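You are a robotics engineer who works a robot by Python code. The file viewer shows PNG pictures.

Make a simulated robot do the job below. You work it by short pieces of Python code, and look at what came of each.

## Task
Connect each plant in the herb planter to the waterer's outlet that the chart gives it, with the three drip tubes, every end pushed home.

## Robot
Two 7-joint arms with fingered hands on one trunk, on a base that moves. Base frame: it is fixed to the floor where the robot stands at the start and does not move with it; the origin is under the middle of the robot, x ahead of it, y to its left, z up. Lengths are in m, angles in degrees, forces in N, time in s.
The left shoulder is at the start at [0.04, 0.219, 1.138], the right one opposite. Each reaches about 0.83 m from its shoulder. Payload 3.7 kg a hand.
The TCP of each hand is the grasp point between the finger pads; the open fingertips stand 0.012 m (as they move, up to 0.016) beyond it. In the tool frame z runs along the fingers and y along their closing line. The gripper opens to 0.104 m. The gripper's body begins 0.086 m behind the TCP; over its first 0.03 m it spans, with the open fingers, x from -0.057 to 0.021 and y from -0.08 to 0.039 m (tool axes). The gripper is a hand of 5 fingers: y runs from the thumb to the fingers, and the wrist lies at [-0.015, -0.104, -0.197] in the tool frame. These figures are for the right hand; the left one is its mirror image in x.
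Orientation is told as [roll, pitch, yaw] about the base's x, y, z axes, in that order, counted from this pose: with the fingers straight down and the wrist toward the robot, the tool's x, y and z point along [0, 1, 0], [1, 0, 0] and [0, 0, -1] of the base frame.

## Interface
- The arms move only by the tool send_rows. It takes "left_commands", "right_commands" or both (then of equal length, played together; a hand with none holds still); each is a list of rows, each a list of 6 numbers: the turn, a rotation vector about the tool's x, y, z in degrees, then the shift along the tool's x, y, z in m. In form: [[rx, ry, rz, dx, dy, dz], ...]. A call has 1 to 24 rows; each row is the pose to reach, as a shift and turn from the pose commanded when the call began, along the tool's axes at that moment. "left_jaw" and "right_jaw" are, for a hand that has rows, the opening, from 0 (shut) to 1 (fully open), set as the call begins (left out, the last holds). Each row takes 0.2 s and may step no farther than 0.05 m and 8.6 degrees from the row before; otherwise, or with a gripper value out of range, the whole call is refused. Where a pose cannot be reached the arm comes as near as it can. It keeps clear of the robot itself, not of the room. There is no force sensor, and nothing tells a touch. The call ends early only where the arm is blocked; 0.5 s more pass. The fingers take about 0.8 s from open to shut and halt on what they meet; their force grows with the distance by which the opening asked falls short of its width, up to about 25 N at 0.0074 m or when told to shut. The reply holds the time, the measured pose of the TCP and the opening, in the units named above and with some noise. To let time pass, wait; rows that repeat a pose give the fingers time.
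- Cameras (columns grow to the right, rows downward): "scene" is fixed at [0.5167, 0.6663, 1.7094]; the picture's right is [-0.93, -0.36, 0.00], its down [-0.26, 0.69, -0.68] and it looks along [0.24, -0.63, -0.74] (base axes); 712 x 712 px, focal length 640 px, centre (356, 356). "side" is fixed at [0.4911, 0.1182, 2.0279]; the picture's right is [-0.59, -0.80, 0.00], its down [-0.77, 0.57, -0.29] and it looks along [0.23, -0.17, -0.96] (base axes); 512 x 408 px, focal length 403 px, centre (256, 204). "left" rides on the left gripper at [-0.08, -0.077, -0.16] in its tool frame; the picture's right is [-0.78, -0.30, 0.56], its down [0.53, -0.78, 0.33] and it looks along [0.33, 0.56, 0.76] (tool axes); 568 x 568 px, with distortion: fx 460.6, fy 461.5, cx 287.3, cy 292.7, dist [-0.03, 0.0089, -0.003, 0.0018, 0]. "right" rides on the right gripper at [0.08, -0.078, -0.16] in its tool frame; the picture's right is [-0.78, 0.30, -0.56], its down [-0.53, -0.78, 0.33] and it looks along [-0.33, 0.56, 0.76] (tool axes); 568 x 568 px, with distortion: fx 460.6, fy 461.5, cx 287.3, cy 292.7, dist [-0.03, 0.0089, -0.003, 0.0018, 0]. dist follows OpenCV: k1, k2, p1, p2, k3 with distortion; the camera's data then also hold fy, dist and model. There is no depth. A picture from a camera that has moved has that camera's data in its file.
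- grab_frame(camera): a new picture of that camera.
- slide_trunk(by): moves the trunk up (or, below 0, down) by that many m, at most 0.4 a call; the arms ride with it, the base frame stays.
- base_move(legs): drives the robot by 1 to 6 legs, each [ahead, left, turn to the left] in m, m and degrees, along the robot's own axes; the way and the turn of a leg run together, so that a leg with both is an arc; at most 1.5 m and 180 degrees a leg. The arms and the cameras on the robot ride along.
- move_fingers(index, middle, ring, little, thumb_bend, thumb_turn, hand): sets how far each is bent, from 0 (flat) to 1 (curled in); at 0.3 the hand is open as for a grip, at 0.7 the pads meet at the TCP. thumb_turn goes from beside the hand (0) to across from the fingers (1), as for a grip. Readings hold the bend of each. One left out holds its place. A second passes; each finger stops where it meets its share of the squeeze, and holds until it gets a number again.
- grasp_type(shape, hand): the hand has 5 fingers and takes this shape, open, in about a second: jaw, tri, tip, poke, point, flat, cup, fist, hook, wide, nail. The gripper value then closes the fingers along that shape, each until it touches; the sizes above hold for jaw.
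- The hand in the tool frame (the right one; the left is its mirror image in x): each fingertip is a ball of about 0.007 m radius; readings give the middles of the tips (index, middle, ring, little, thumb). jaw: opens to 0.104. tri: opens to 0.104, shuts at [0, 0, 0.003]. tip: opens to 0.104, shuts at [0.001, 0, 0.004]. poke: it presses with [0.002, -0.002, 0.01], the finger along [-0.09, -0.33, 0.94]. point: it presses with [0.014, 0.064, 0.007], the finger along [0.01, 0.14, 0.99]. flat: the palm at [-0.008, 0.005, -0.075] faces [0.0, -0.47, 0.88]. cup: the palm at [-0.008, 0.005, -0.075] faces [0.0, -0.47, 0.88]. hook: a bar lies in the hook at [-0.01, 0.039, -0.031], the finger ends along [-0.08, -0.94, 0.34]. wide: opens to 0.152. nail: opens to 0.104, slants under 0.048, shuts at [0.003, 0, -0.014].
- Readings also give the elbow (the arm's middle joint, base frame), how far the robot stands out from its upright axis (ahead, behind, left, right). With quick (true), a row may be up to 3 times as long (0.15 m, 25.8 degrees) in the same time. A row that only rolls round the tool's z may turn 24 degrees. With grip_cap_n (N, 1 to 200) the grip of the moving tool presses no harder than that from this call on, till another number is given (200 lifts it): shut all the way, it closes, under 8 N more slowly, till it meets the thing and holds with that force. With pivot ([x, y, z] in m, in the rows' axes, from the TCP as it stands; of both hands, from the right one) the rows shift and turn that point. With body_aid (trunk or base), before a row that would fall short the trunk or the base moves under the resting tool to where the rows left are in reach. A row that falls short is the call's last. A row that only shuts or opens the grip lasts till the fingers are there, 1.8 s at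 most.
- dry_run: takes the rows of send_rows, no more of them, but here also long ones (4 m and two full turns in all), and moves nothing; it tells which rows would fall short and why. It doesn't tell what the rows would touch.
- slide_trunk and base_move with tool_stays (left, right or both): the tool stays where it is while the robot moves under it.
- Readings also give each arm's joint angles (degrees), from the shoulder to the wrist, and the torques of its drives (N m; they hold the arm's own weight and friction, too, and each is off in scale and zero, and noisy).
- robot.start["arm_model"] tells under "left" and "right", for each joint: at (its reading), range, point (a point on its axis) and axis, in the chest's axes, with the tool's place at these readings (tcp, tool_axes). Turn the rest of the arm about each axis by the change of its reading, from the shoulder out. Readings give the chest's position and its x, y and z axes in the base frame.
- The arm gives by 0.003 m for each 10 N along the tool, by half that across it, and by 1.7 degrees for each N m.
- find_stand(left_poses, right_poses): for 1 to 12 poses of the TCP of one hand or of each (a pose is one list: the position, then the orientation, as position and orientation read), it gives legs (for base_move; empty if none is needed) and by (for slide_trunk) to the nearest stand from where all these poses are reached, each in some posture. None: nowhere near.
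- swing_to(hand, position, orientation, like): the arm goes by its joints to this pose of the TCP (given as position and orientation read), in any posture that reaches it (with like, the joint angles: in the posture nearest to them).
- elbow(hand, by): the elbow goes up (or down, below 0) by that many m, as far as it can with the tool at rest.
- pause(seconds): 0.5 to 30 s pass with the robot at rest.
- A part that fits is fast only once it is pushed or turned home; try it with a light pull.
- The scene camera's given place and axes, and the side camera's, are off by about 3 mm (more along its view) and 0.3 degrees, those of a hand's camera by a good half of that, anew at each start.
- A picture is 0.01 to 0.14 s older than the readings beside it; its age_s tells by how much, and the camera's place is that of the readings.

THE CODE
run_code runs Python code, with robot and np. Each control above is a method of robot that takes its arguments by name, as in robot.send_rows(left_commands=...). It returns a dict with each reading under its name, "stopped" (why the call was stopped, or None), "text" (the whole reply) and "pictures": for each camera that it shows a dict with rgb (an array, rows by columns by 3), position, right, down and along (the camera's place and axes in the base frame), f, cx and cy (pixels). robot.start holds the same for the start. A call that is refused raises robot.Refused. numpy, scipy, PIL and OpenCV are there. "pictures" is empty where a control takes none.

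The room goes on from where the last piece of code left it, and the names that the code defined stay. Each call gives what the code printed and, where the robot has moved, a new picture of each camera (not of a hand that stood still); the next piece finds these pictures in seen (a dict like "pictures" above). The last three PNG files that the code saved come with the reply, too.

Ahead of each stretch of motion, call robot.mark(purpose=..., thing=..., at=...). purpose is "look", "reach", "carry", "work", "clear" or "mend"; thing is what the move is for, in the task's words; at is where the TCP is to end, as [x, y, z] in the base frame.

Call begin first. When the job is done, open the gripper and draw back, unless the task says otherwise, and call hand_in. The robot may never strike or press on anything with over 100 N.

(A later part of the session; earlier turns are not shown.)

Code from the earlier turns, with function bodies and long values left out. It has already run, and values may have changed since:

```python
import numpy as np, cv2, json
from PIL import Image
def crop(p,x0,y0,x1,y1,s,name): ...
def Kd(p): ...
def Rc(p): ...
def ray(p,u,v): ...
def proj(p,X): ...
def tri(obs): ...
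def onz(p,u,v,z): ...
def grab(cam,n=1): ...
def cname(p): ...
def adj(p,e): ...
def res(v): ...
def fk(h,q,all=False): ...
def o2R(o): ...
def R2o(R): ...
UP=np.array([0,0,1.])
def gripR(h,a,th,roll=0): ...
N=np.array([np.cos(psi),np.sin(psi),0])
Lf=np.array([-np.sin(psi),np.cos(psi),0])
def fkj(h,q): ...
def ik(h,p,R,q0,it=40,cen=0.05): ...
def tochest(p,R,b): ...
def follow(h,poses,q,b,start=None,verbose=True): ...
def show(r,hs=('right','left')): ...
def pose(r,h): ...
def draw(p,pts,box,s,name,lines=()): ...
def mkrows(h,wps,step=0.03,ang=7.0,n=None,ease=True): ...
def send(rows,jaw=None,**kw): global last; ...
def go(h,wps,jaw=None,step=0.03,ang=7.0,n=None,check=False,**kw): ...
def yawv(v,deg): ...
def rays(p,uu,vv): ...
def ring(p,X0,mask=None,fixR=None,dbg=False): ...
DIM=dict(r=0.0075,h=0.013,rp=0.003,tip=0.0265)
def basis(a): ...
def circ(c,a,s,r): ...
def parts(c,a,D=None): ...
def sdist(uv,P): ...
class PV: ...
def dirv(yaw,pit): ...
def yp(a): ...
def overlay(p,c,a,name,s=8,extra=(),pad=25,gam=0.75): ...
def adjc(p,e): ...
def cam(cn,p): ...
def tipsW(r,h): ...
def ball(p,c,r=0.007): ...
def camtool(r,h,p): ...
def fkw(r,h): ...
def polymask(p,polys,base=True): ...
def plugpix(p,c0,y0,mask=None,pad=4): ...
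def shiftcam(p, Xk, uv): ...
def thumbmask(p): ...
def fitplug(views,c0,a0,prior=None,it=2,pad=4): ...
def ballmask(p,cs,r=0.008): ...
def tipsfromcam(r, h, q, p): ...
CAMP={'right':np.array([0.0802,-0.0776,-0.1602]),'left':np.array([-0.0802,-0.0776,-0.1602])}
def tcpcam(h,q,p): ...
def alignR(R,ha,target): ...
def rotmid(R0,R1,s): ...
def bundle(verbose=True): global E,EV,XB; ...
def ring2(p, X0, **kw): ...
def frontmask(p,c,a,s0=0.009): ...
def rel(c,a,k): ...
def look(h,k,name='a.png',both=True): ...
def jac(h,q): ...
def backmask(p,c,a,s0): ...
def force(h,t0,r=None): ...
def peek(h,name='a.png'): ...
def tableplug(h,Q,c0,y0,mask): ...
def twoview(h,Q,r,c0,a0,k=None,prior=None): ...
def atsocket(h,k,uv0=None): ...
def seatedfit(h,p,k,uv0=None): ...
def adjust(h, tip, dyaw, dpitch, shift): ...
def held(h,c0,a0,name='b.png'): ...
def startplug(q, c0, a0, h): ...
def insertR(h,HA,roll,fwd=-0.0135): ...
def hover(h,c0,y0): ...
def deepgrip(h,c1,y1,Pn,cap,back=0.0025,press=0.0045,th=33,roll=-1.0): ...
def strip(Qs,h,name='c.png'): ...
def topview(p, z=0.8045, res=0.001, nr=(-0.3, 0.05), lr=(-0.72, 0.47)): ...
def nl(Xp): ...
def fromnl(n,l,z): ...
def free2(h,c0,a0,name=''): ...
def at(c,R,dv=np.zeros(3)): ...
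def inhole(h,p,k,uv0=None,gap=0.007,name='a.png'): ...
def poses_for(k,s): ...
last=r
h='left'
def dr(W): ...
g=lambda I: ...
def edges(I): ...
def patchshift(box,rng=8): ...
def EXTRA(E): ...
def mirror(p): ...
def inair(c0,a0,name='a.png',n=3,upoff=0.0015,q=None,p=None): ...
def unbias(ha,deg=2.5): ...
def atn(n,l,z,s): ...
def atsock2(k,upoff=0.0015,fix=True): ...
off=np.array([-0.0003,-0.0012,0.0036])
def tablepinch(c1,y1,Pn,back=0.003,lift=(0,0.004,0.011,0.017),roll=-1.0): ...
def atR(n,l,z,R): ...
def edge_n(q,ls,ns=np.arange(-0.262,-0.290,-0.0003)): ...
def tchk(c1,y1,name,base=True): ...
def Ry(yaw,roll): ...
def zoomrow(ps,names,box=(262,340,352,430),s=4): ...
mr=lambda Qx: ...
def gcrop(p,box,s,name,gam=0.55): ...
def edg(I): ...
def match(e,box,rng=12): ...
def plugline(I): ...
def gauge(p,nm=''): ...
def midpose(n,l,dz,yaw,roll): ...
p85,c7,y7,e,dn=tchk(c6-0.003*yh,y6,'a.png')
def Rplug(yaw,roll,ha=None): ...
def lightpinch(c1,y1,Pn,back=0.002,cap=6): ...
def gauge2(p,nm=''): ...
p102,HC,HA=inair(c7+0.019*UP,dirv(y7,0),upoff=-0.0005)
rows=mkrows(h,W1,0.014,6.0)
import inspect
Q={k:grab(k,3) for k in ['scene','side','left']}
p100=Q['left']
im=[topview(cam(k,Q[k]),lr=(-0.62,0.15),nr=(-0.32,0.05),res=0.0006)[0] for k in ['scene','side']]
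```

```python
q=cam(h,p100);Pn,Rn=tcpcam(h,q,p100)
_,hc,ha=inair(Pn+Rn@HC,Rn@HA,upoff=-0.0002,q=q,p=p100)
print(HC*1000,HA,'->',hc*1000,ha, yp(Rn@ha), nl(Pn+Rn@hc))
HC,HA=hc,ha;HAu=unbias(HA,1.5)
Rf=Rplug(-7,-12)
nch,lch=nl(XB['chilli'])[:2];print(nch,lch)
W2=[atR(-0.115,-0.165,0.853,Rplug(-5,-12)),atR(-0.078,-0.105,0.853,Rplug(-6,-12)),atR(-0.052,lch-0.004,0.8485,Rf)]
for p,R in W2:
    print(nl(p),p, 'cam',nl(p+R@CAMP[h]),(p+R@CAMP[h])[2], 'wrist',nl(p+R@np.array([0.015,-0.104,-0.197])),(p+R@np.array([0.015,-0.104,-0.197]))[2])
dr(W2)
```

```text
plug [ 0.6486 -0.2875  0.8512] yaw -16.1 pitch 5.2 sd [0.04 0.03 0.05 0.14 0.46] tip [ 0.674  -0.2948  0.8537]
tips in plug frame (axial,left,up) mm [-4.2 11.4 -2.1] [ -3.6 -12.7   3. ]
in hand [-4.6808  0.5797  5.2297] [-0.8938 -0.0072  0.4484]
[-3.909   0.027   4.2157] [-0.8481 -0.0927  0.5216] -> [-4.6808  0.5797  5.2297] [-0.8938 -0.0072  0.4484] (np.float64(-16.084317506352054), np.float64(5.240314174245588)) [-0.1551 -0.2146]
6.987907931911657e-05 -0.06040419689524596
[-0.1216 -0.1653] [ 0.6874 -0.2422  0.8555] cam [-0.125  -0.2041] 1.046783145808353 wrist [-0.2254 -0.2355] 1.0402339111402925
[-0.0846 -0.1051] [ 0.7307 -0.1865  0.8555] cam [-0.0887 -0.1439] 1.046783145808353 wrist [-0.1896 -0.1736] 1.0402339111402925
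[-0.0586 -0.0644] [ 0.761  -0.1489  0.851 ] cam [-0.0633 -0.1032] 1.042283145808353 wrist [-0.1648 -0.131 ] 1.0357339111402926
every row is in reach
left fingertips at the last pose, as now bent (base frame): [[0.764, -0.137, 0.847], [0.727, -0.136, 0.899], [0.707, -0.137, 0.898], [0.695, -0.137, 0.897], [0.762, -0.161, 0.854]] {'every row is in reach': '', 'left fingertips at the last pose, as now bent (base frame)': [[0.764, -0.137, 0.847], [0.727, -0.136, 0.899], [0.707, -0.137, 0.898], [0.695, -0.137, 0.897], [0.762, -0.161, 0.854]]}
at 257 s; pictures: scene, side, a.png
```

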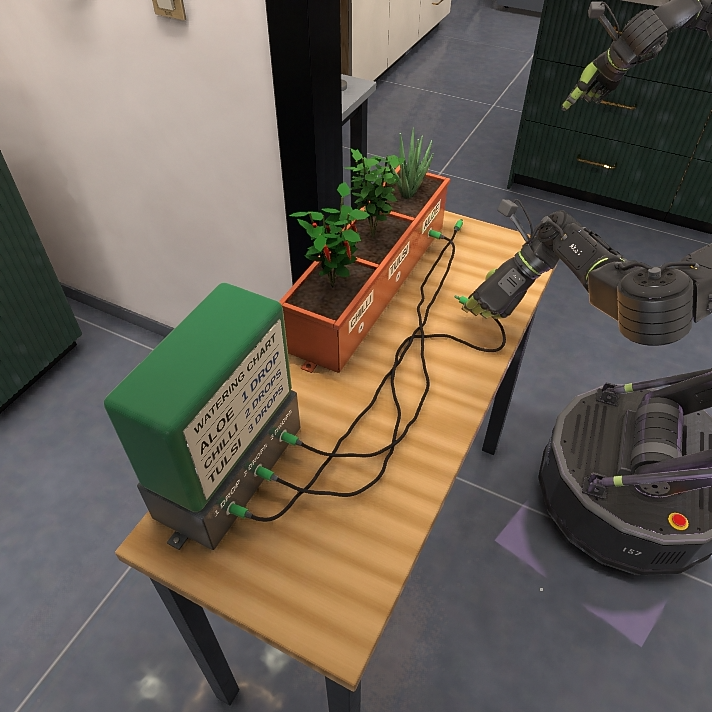

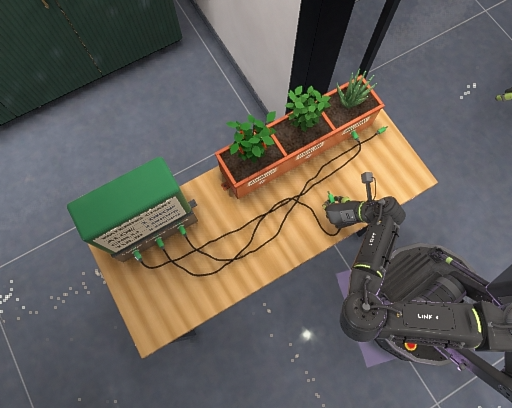

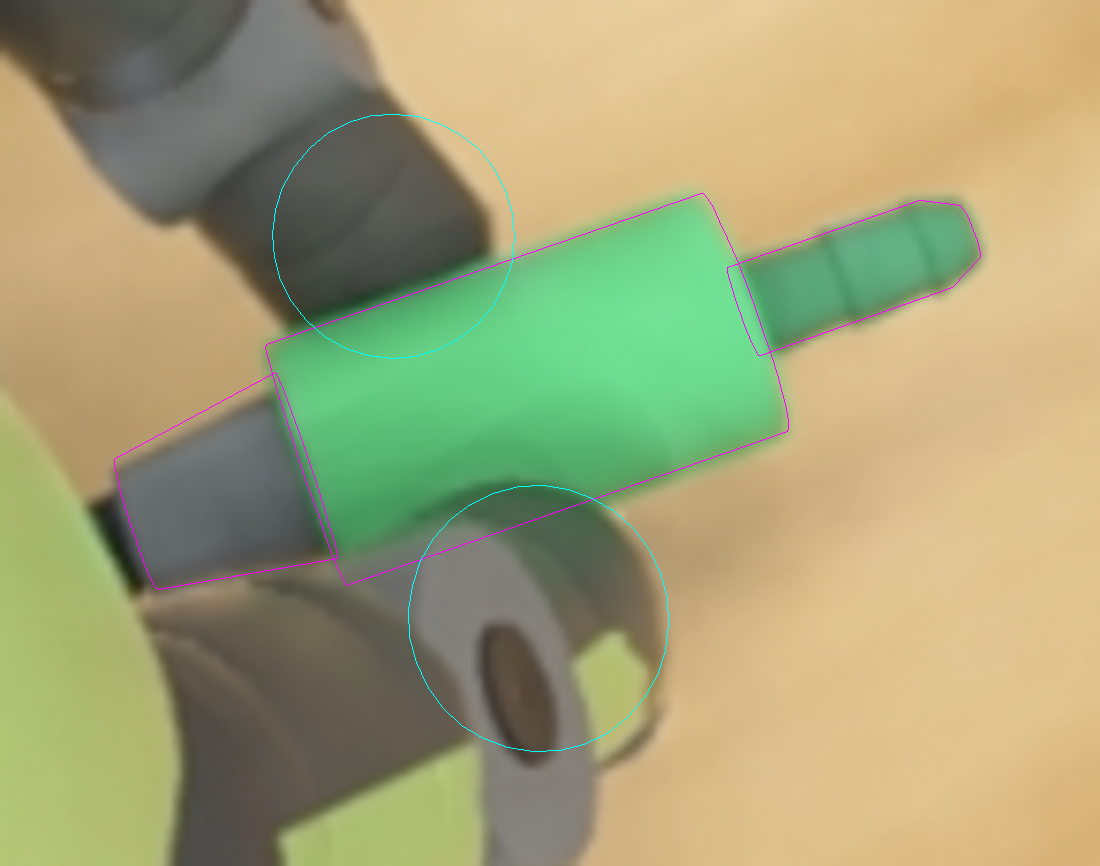

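```python
W2=[atR(-0.115,-0.165,0.854,Rplug(-8,-12)),atR(-0.076,-0.105,0.853,Rplug(-7,-12)),atR(-0.043,lch-0.001,0.8468,Rf)]
rows=mkrows(h,W2,0.014,6);print(len(rows))
print(robot.dry_run(left_commands=rows.tolist())['text'][:60])
r=send({h:rows})
Q={k:grab(k,3) for k in ['scene','side','left']}
p101=Q['left'];gauge2(p101,'chilli')
im=[topview(cam(k,Q[k]),lr=(-0.62,0.15),nr=(-0.32,0.05),res=0.0006)[0] for k in ['scene','side']]
Image.fromarray(np.vstack(im)).save('c.png')
Q,q2,c,a=atsock2('chilli',upoff=-0.0002)
```

```text
17
every row is in reach
left fingertips at the last pose, as n
left n 17 t 260.6 stopped None pos [ 0.7692 -0.1469  0.8502] dev mm [-1.1 -0.   0.9] deg [-0.23 -0.02  0.09] w 0.0114
   q [83.4, 46.3, -100.4, 70.9, 54.1, -64.1, 133.5] tq [16.66, 0.48, 4.86, -0.28, -0.77, 0.05, 0.02] tips [-0.001, 0.0122, 0.0034] [0.0, -0.0131, 0.0029] chest [0.1242, -0.5408, 1.1466]
chilli     thumb [-0.5  1. ] slope -0.27  across 45.3 along -14.4
cam shift [0.32 0.17 0.12]
plug [ 0.7751 -0.1474  0.8491] yaw -10.2 pitch -3.2 sd [0.04 0.03 0.05 0.16 0.58] tip [ 0.8011 -0.1521  0.8476]
tips in plug frame (axial,left,up) mm [-3.8 11.8 -2.5] [ -3.7 -13.    2.7]
in hand [-3.7272 -0.004   5.1046] [-0.8471 -0.0504  0.5291]
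tip-hole (n,left,up) mm [-18.46  -2.9    0.34] centre [-44.86  -1.09   1.84] yaw,pitch [-3.9 -3.2]
at 261 s; pictures: scene, left, side, c.png, a.png, b.png
```

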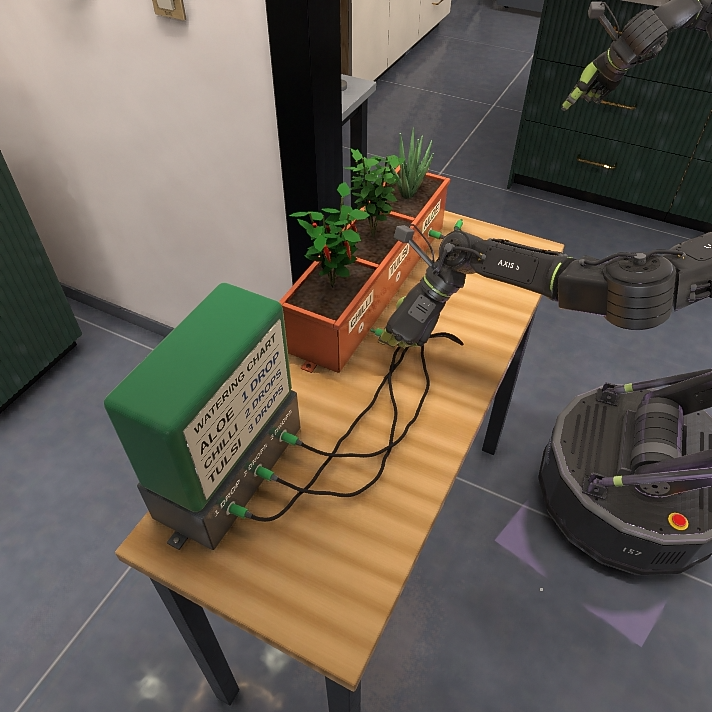

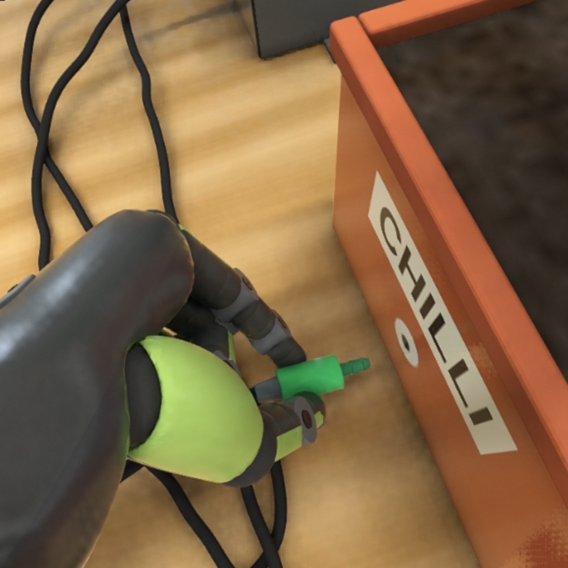

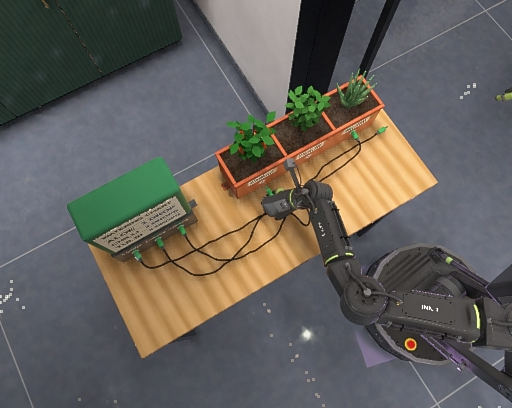

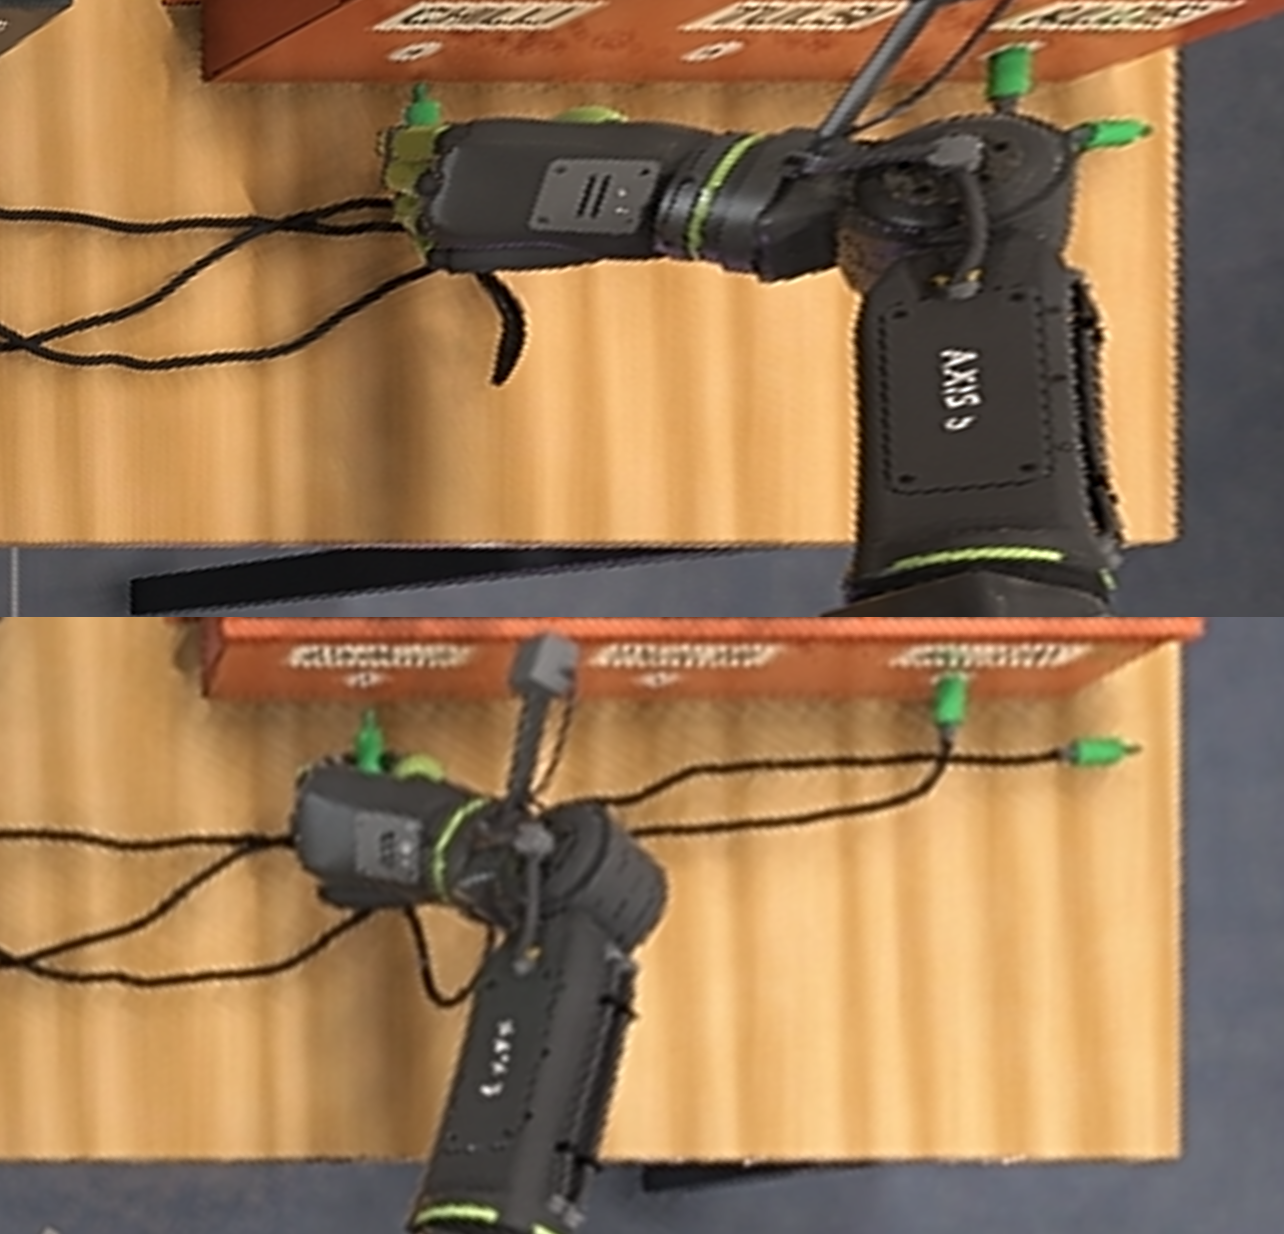

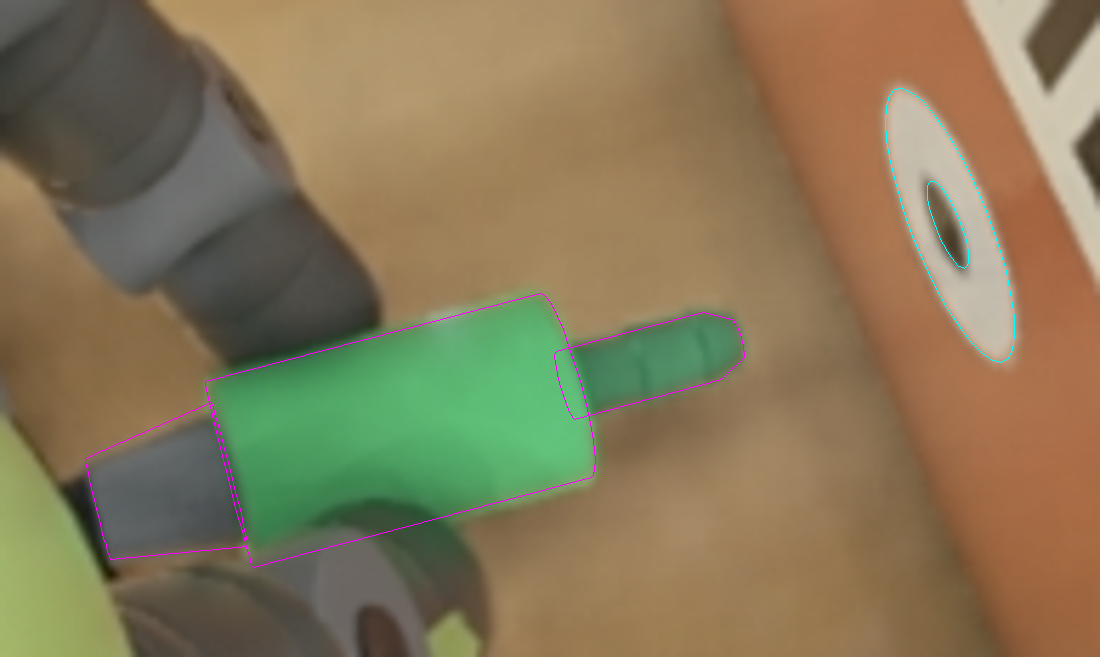

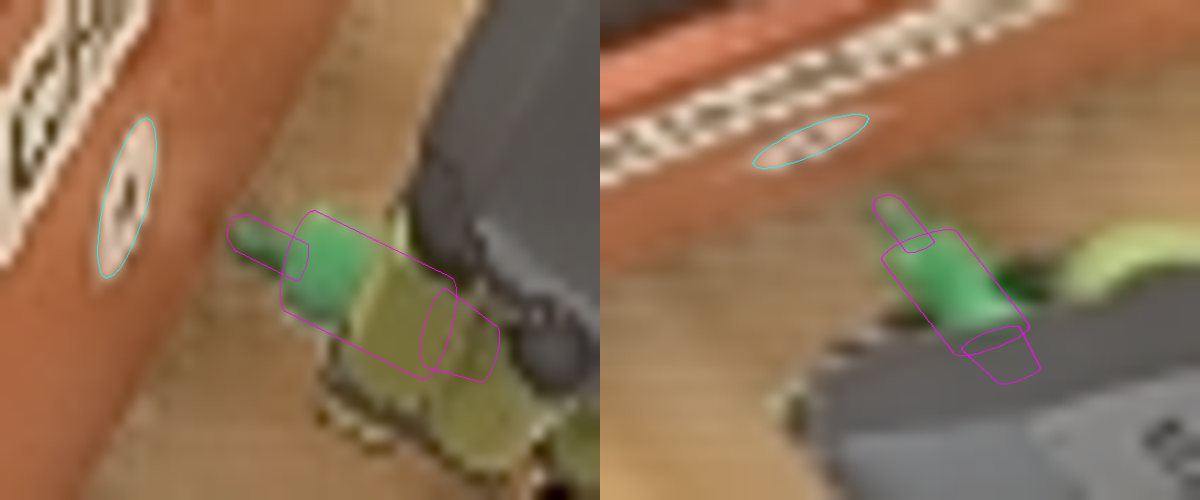

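```python
tcpnow=tcpcam(h,q2,Q[h])[0]
tip=c+a*DIM['tip']
P,R=adjust(h,tip,3.9,2.0,0.013*N+0.0029*Lf-0.0002*UP)
r=go(h,[(P,R)],n=3)
HC,HA=np.array([-3.73,0,5.1])/1000,np.array([-0.8471,-0.0504,0.5291])
Q,q2,c,a=atsock2('chilli',upoff=-0.0002);gauge2(Q[h],'c2')
t0=np.array(last['left_joint torques'])
```

```text
left n 3 t 261.6 stopped None pos [ 0.7823 -0.1468  0.8491] dev mm [-0.8  0.8  1.1] deg [0.13 0.09 0.19] w 0.0114
   q [82.5, 43.6, -99.8, 67.3, 52.6, -64.6, 137.6] tq [16.61, 0.25, 4.44, -0.47, -0.61, 0.27, -0.02] tips [-0.001, 0.0122, 0.0034] [0.0, -0.0131, 0.0029] chest [0.1243, -0.5411, 1.1466]
cam shift [ 0.59 -0.37  0.09]
plug [ 0.7882 -0.147   0.8476] yaw -5.9 pitch -4.7 sd [0.04 0.03 0.05 0.16 0.5 ] tip [ 0.8145 -0.1498  0.8454]
tips in plug frame (axial,left,up) mm [-3.5 11.9 -2.7] [ -3.8 -12.9   2.4]
in hand [-3.6489 -0.0732  5.0511] [-0.8159 -0.0344  0.5772]
tip-hole (n,left,up) mm [-5.46  0.9  -1.84] centre [-31.87   0.74   0.34] yaw,pitch [ 0.4 -4.7]
c2         thumb [-0.5  1. ] slope -0.26  across 45.2 along -14.2
at 262 s; pictures: scene, left, side, a.png, b.png
```

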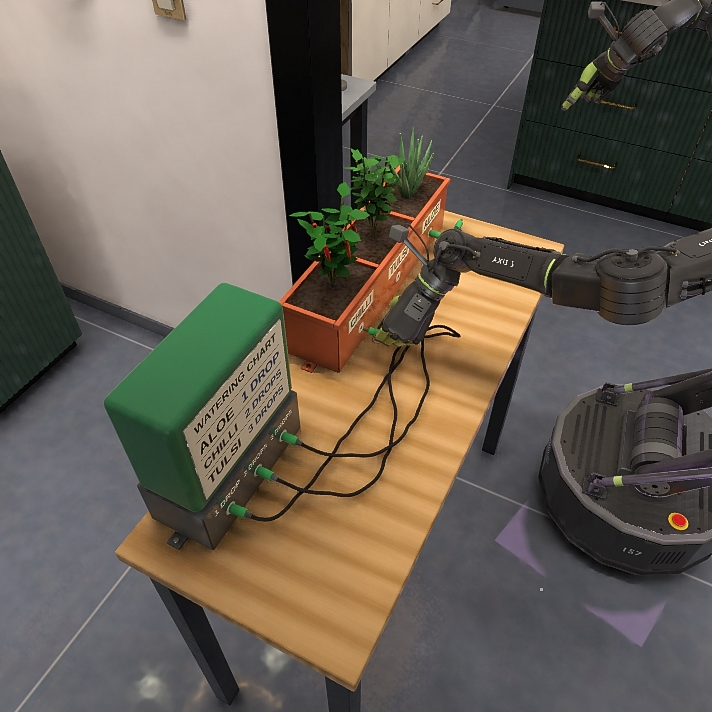

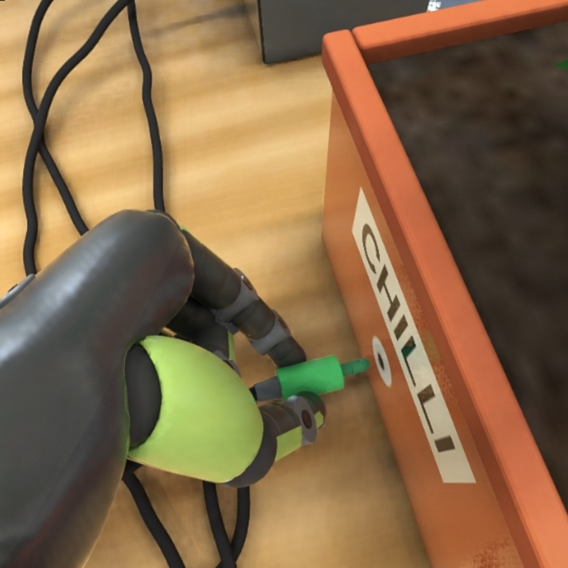

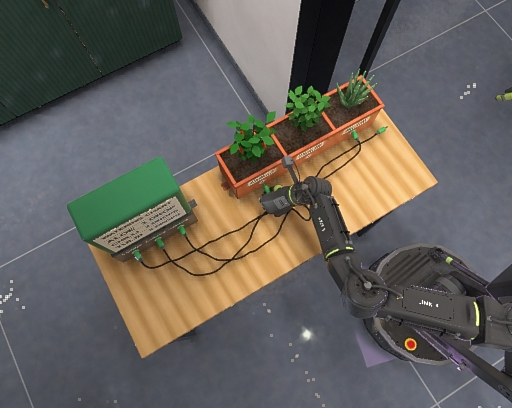

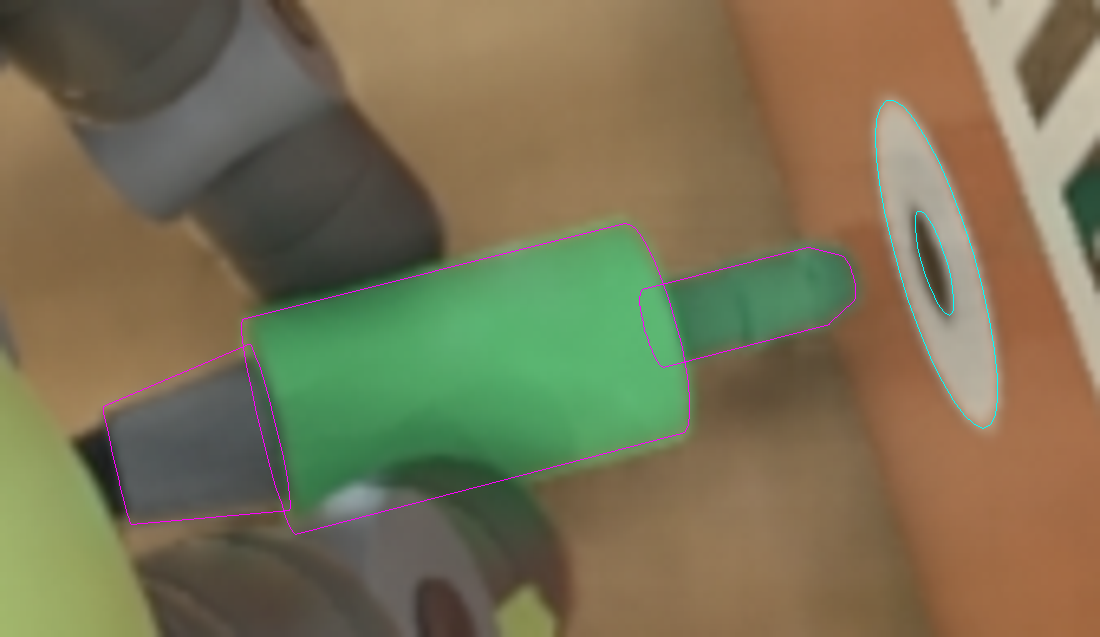

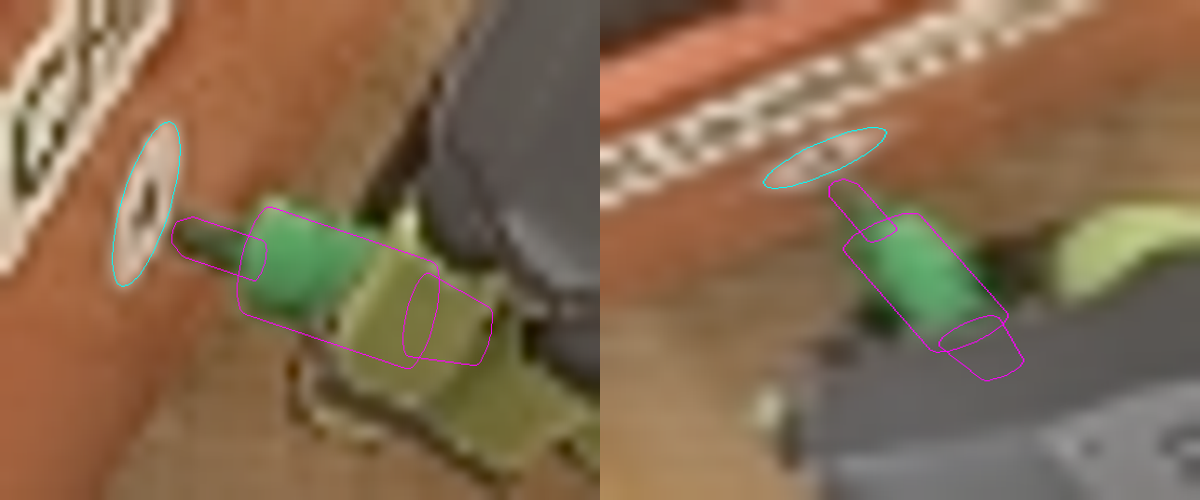

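```python
p102=Q[h]
strip([p100,p101,p102,p85],h,'a.png')
S=grab('scene',12);qs=cam('scene',S)
uv=proj(qs,[XB['chilli']])[0];print(uv)
gcrop(S,(int(uv[0])-12,int(uv[1])-14,int(uv[0])+30,int(uv[1])+18),26,'b.png',gam=0.8)
```

```text
[361.2072 327.4735]
at 262 s; pictures: a.png, b.png
```

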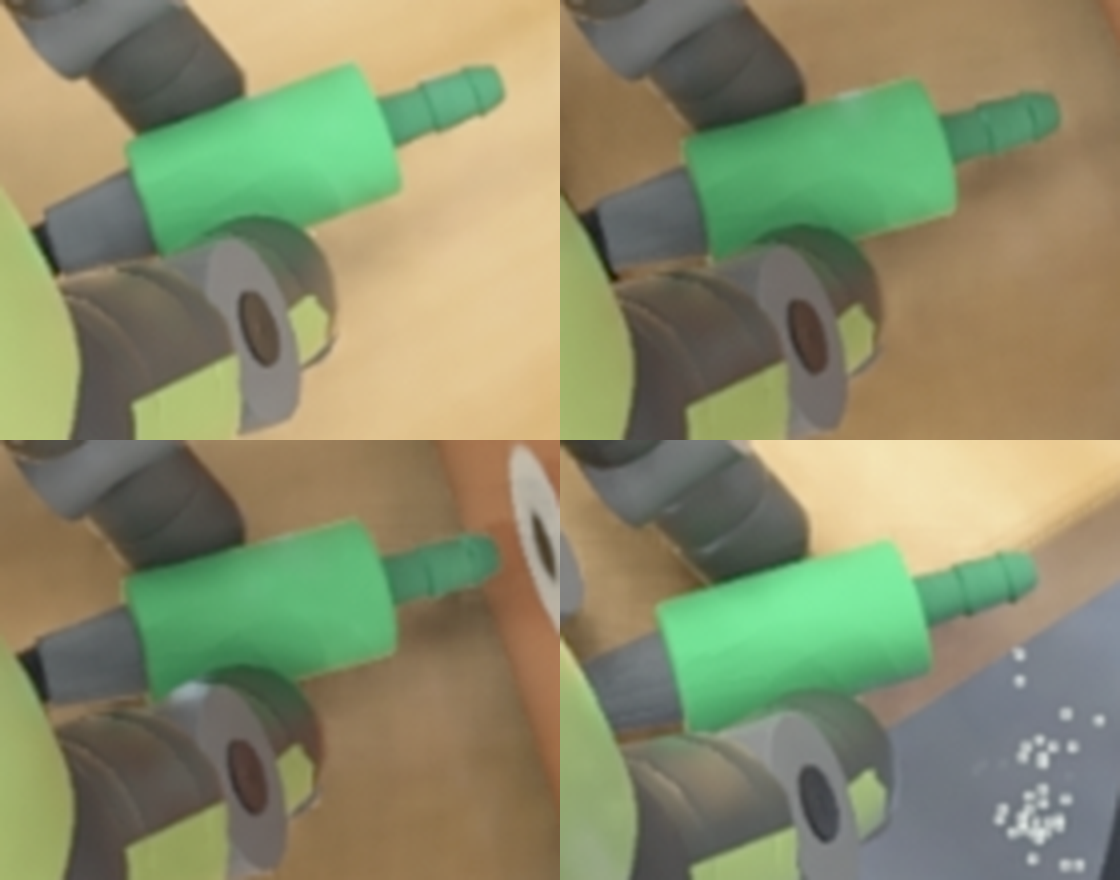

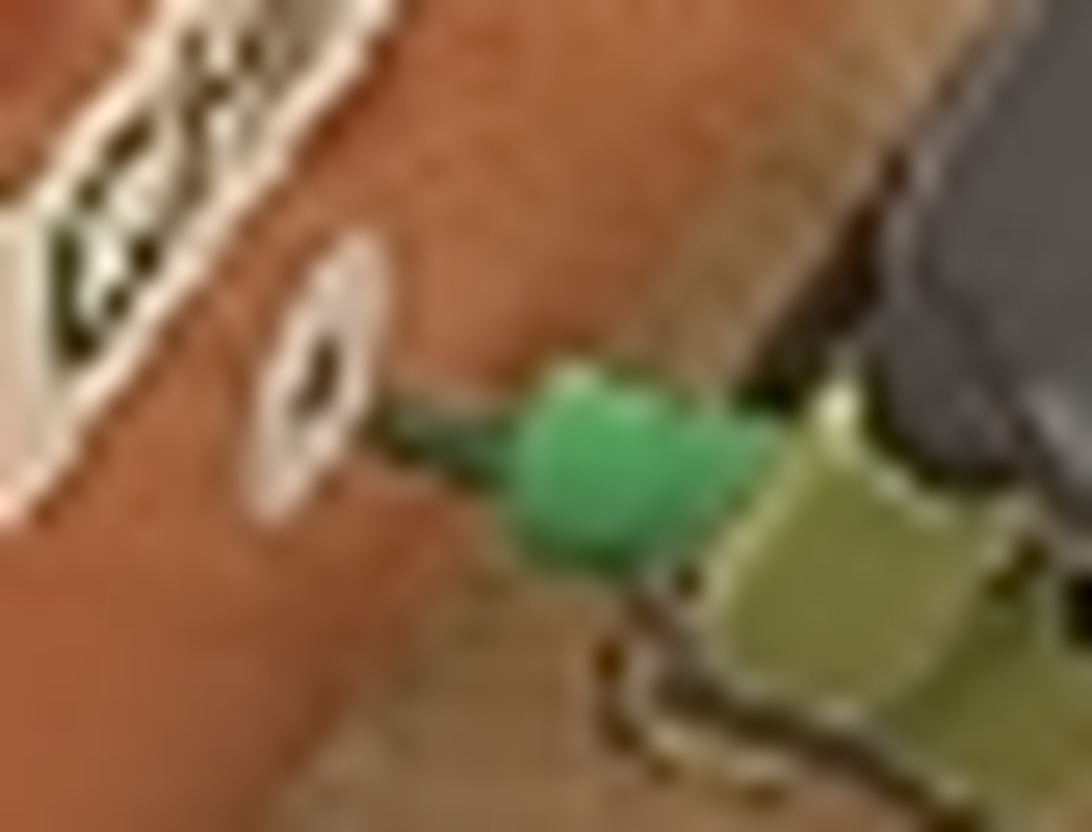

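```python
Pn,Rn=tcpcam(h,q2,p102)
ims=[]
try:
    uvs=ring2(qs,XB['chilli']);print(uvs,uv);qs2=shiftcam(qs,XB['chilli'],uvs)
except Exception as e: print(e);qs2=qs
for b in (0,1.5,3):
    c_,a_=Pn+Rn@HC,Rn@unbias(HA,b);rel(c_,a_,'chilli')
    ims.append(np.array(overlay(qs2,c_,a_,None,extra=[circ(XB['chilli'],N,0,0.011),circ(XB['chilli'],N,0,0.0035)],pad=4,s=20).resize((640,480))))
ims.append(np.array(overlay(qs2,c,a,None,extra=[circ(XB['chilli'],N,0,0.011),circ(XB['chilli'],N,0,0.0035)],pad=4,s=20).resize((640,480))))
Image.fromarray(np.vstack([np.hstack(ims[:2]),np.hstack(ims[2:])])).save('a.png')
```

```text
[361.2341 327.5021] [361.2072 327.4735]
tip-hole (n,left,up) mm [-5.28  0.88 -0.29] centre [-31.78   0.81   0.32] yaw,pitch [ 0.1 -1.3]
tip-hole (n,left,up) mm [-5.31  0.74 -0.96] centre [-31.78   0.81   0.32] yaw,pitch [-0.2 -2.8]
tip-hole (n,left,up) mm [-5.35  0.59 -1.64] centre [-31.78   0.81   0.32] yaw,pitch [-0.5 -4.2]
at 262 s; pictures: a.png
```

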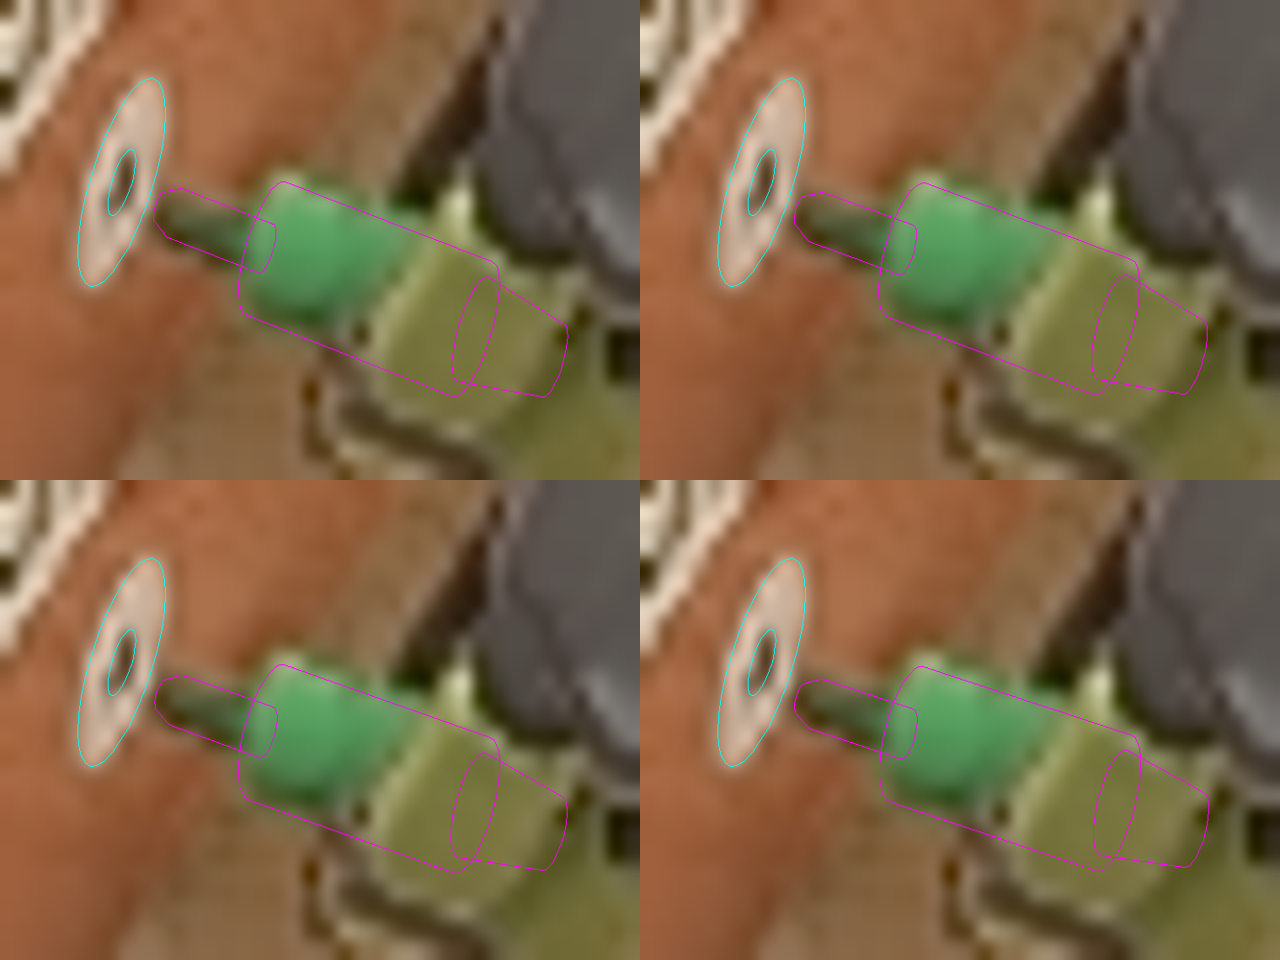

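```python
robot.mark(purpose='work',thing='push the tube end home in the chilli inlet',at=[float(x) for x in (XB['chilli']-0.018*N)])
tcpnow=Pn;a_=Rn@unbias(HA,1.5);tip=Pn+Rn@HC+a_*DIM['tip']
P,R=adjust(h,tip,0.0,1.5,0.003*N-0.0006*Lf+0.0008*UP)
r=go(h,[(P,R),(P+0.0135*N+0.0006*UP,R)],n=6,step=0.003);force(h,t0)
Q=peek(h,'b.png');p103=Q[h]
c,a=inhole(h,p103,'chilli',gap=0.006)
```

```text
left n 6 t 263.3 stopped None pos [ 0.7948 -0.1462  0.8517] dev mm [-4.6  3.8  3.2] deg [0.04 0.61 0.39] w 0.0097
   q [83.1, 41.1, -101.0, 63.0, 53.7, -62.7, 137.0] tq [19.73, -2.18, 6.3, -1.12, -1.22, 1.97, 0.19] tips [-0.0015, 0.0106, 0.004] [0.0034, -0.0108, 0.0022] chest [0.1221, -0.5404, 1.1447]
force n,l,up [10.   0.2 -0.4]
plug [ 0.7983 -0.147   0.8473] yaw -11.8 pitch -0.9 sd [0.05 0.08 0.33 0.22 0.68] tip [ 0.8242 -0.1524  0.8468]
tip-hole (n,left,up) mm [ 4.51 -0.64 -0.37] centre [-21.87   1.89   0.05] yaw,pitch [-5.5 -0.9]
gap mm 8.9 tcp [-25.9   2.    4.2]
tips rel hole [-23.2  12.1  -0.6] [-27.   -9.4   2.8]
at 263 s; pictures: scene, left, side, b.png, a.png
```

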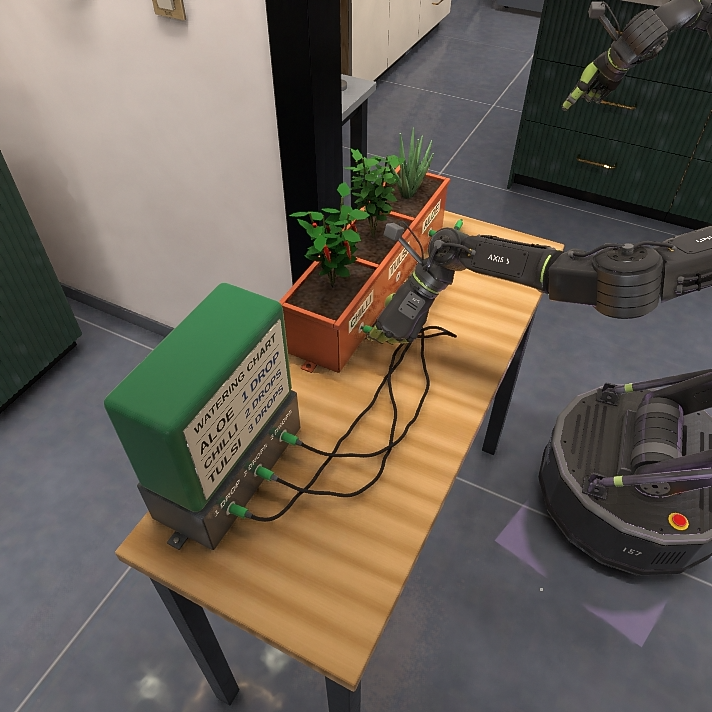

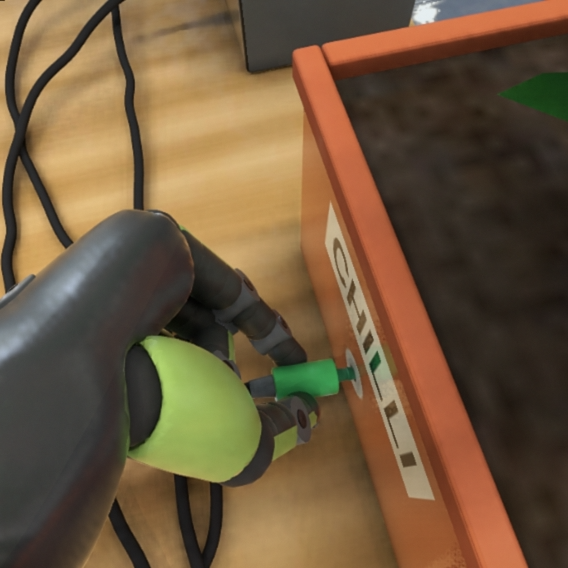

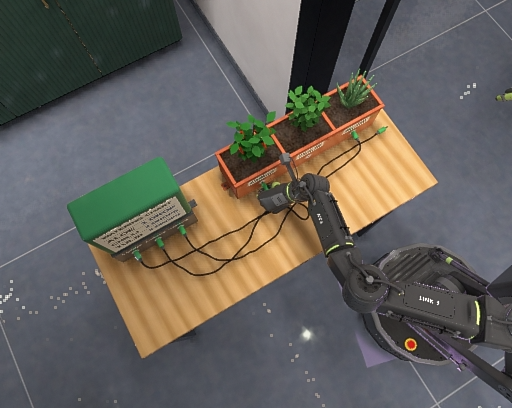

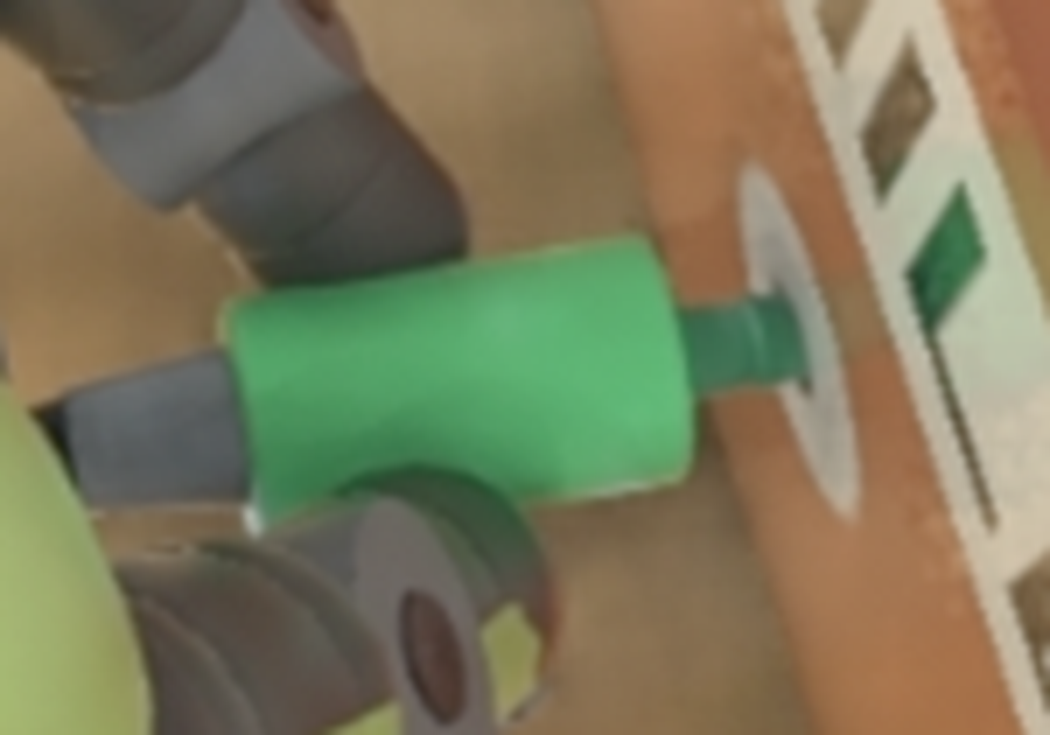

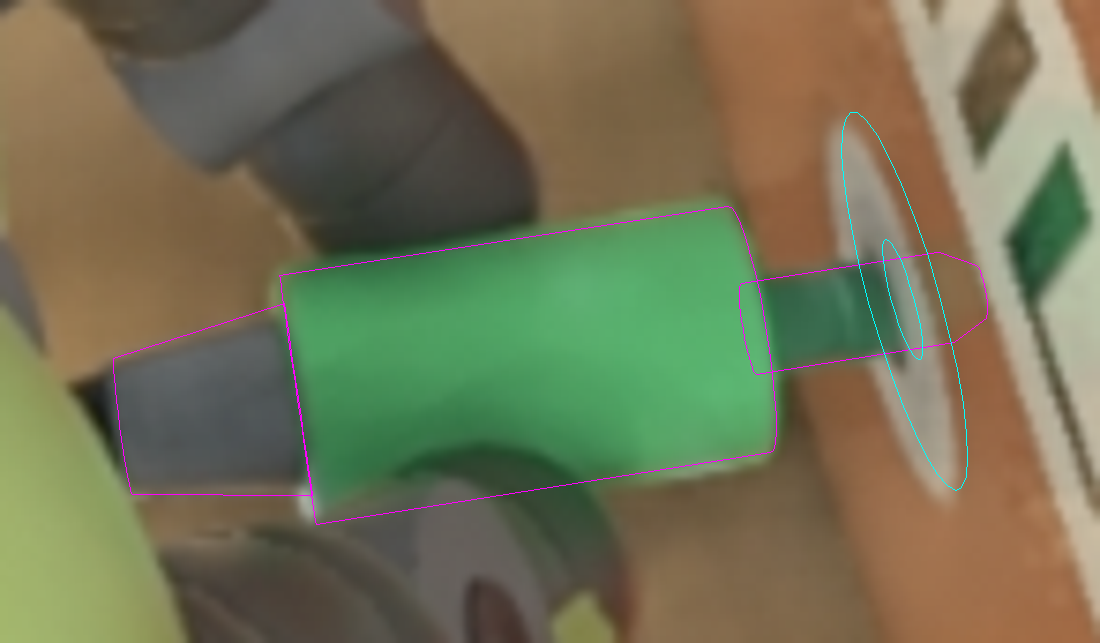

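```python
names=[k for k,v in globals().items() if isinstance(v,dict) and 'rgb' in v and 'r' in v and k.startswith('p') and k[1:2].isdigit()]
L=[]
for k in names:
    r_=globals()[k]['r']
    L.append((r_['t'],k,r_['left_grip_width'],r_['left_fingertips'][0],r_['left_fingertips'][4],np.round(nl(np.array(pose(r_,'left')[0]))*1000,1),pose(r_,'left')[0][2]))
for x in sorted(L,key=lambda x:x[0]):
    if x[0]>180:print(x)
gauge2(p103,'push')
```

```text
Traceback (most recent call last):
  File "code152", line 5, in <module>
    L.append((r_['t'],k,r_['left_grip_width'],r_['left_fingertips'][0],r_['left_fingertips'][4],np.round(nl(np.array(pose(r_,'left')[0]))*1000,1),pose(r_,'left')[0][2]))
              ~~^^^^^
KeyError: 't'
at 263 s; pictures: none, as the robot has not moved
```

```python
print(p103['r'].keys())
L=[]
for k in names:
    r_=globals()[k]['r']
    if 'left_grip_width' in r_:
        print(k,r_.get('t'),r_['left_grip_width'],r_['left_fingertips'][0],r_['left_fingertips'][4])
print(names)
gauge2(p103,'push')
```

```text
dict_keys(['stopped', 'text', 'taken'])
['p0_', 'p63', 'p64', 'p65', 'p69', 'p70', 'p71', 'p72', 'p73', 'p75', 'p76', 'p77', 'p78', 'p79', 'p84', 'p85', 'p86', 'p88', 'p97', 'p98', 'p99', 'p100', 'p101', 'p102', 'p103']
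push       thumb [-5.5   0.75] slope -0.16  across 44.3 along -10.1
at 263 s; pictures: none, as the robot has not moved
```

```python
allp=[(k,v) for k,v in globals().items() if isinstance(v,dict) and 'rgb' in v and isinstance(v['rgb'],np.ndarray) and v['rgb'].shape[:2]==(568,568)]
allp+=[(k+'.l',v['left']) for k,v in globals().items() if isinstance(v,dict) and isinstance(v.get('left'),dict) and 'rgb' in v['left']]
sel=[(k,v) for k,v in allp if np.linalg.norm(np.array(v['position'])[:2]-XB['aloe'][:2])<0.09]
print([(k,np.round(nl(np.array(v['position']))*1000,1)) for k,v in sel])
from PIL import ImageDraw
ims=[]
for k,v in sel+[('p102',p102),('p103',p103)]:
    im=Image.fromarray((255*(v['rgb']/255.)**0.7).astype(np.uint8)).crop((245,335,385,445)).resize((420,330),Image.LANCZOS);ImageDraw.Draw(im).text((5,5),k,fill=(255,255,0));ims.append(np.array(im))
while len(ims)%3:ims.append(ims[0]*0)
Image.fromarray(np.vstack([np.hstack(ims[i:i+3]) for i in range(0,len(ims),3)])).save('a.png')
```

```text
[('Qa', array([  -2.2, -440.5])), ('Q89.l', array([ -36.8, -437.5])), ('Q90.l', array([ -26.6, -440.4])), ('Q91.l', array([ -12. , -439.7])), ('Q92.l', array([  -3.7, -441.6])), ('Q93.l', array([  -8.7, -442. ])), ('Q94.l', array([ -10.9, -442.7])), ('Q95.l', array([ -25.8, -440.3]))]
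at 263 s; pictures: a.png
```

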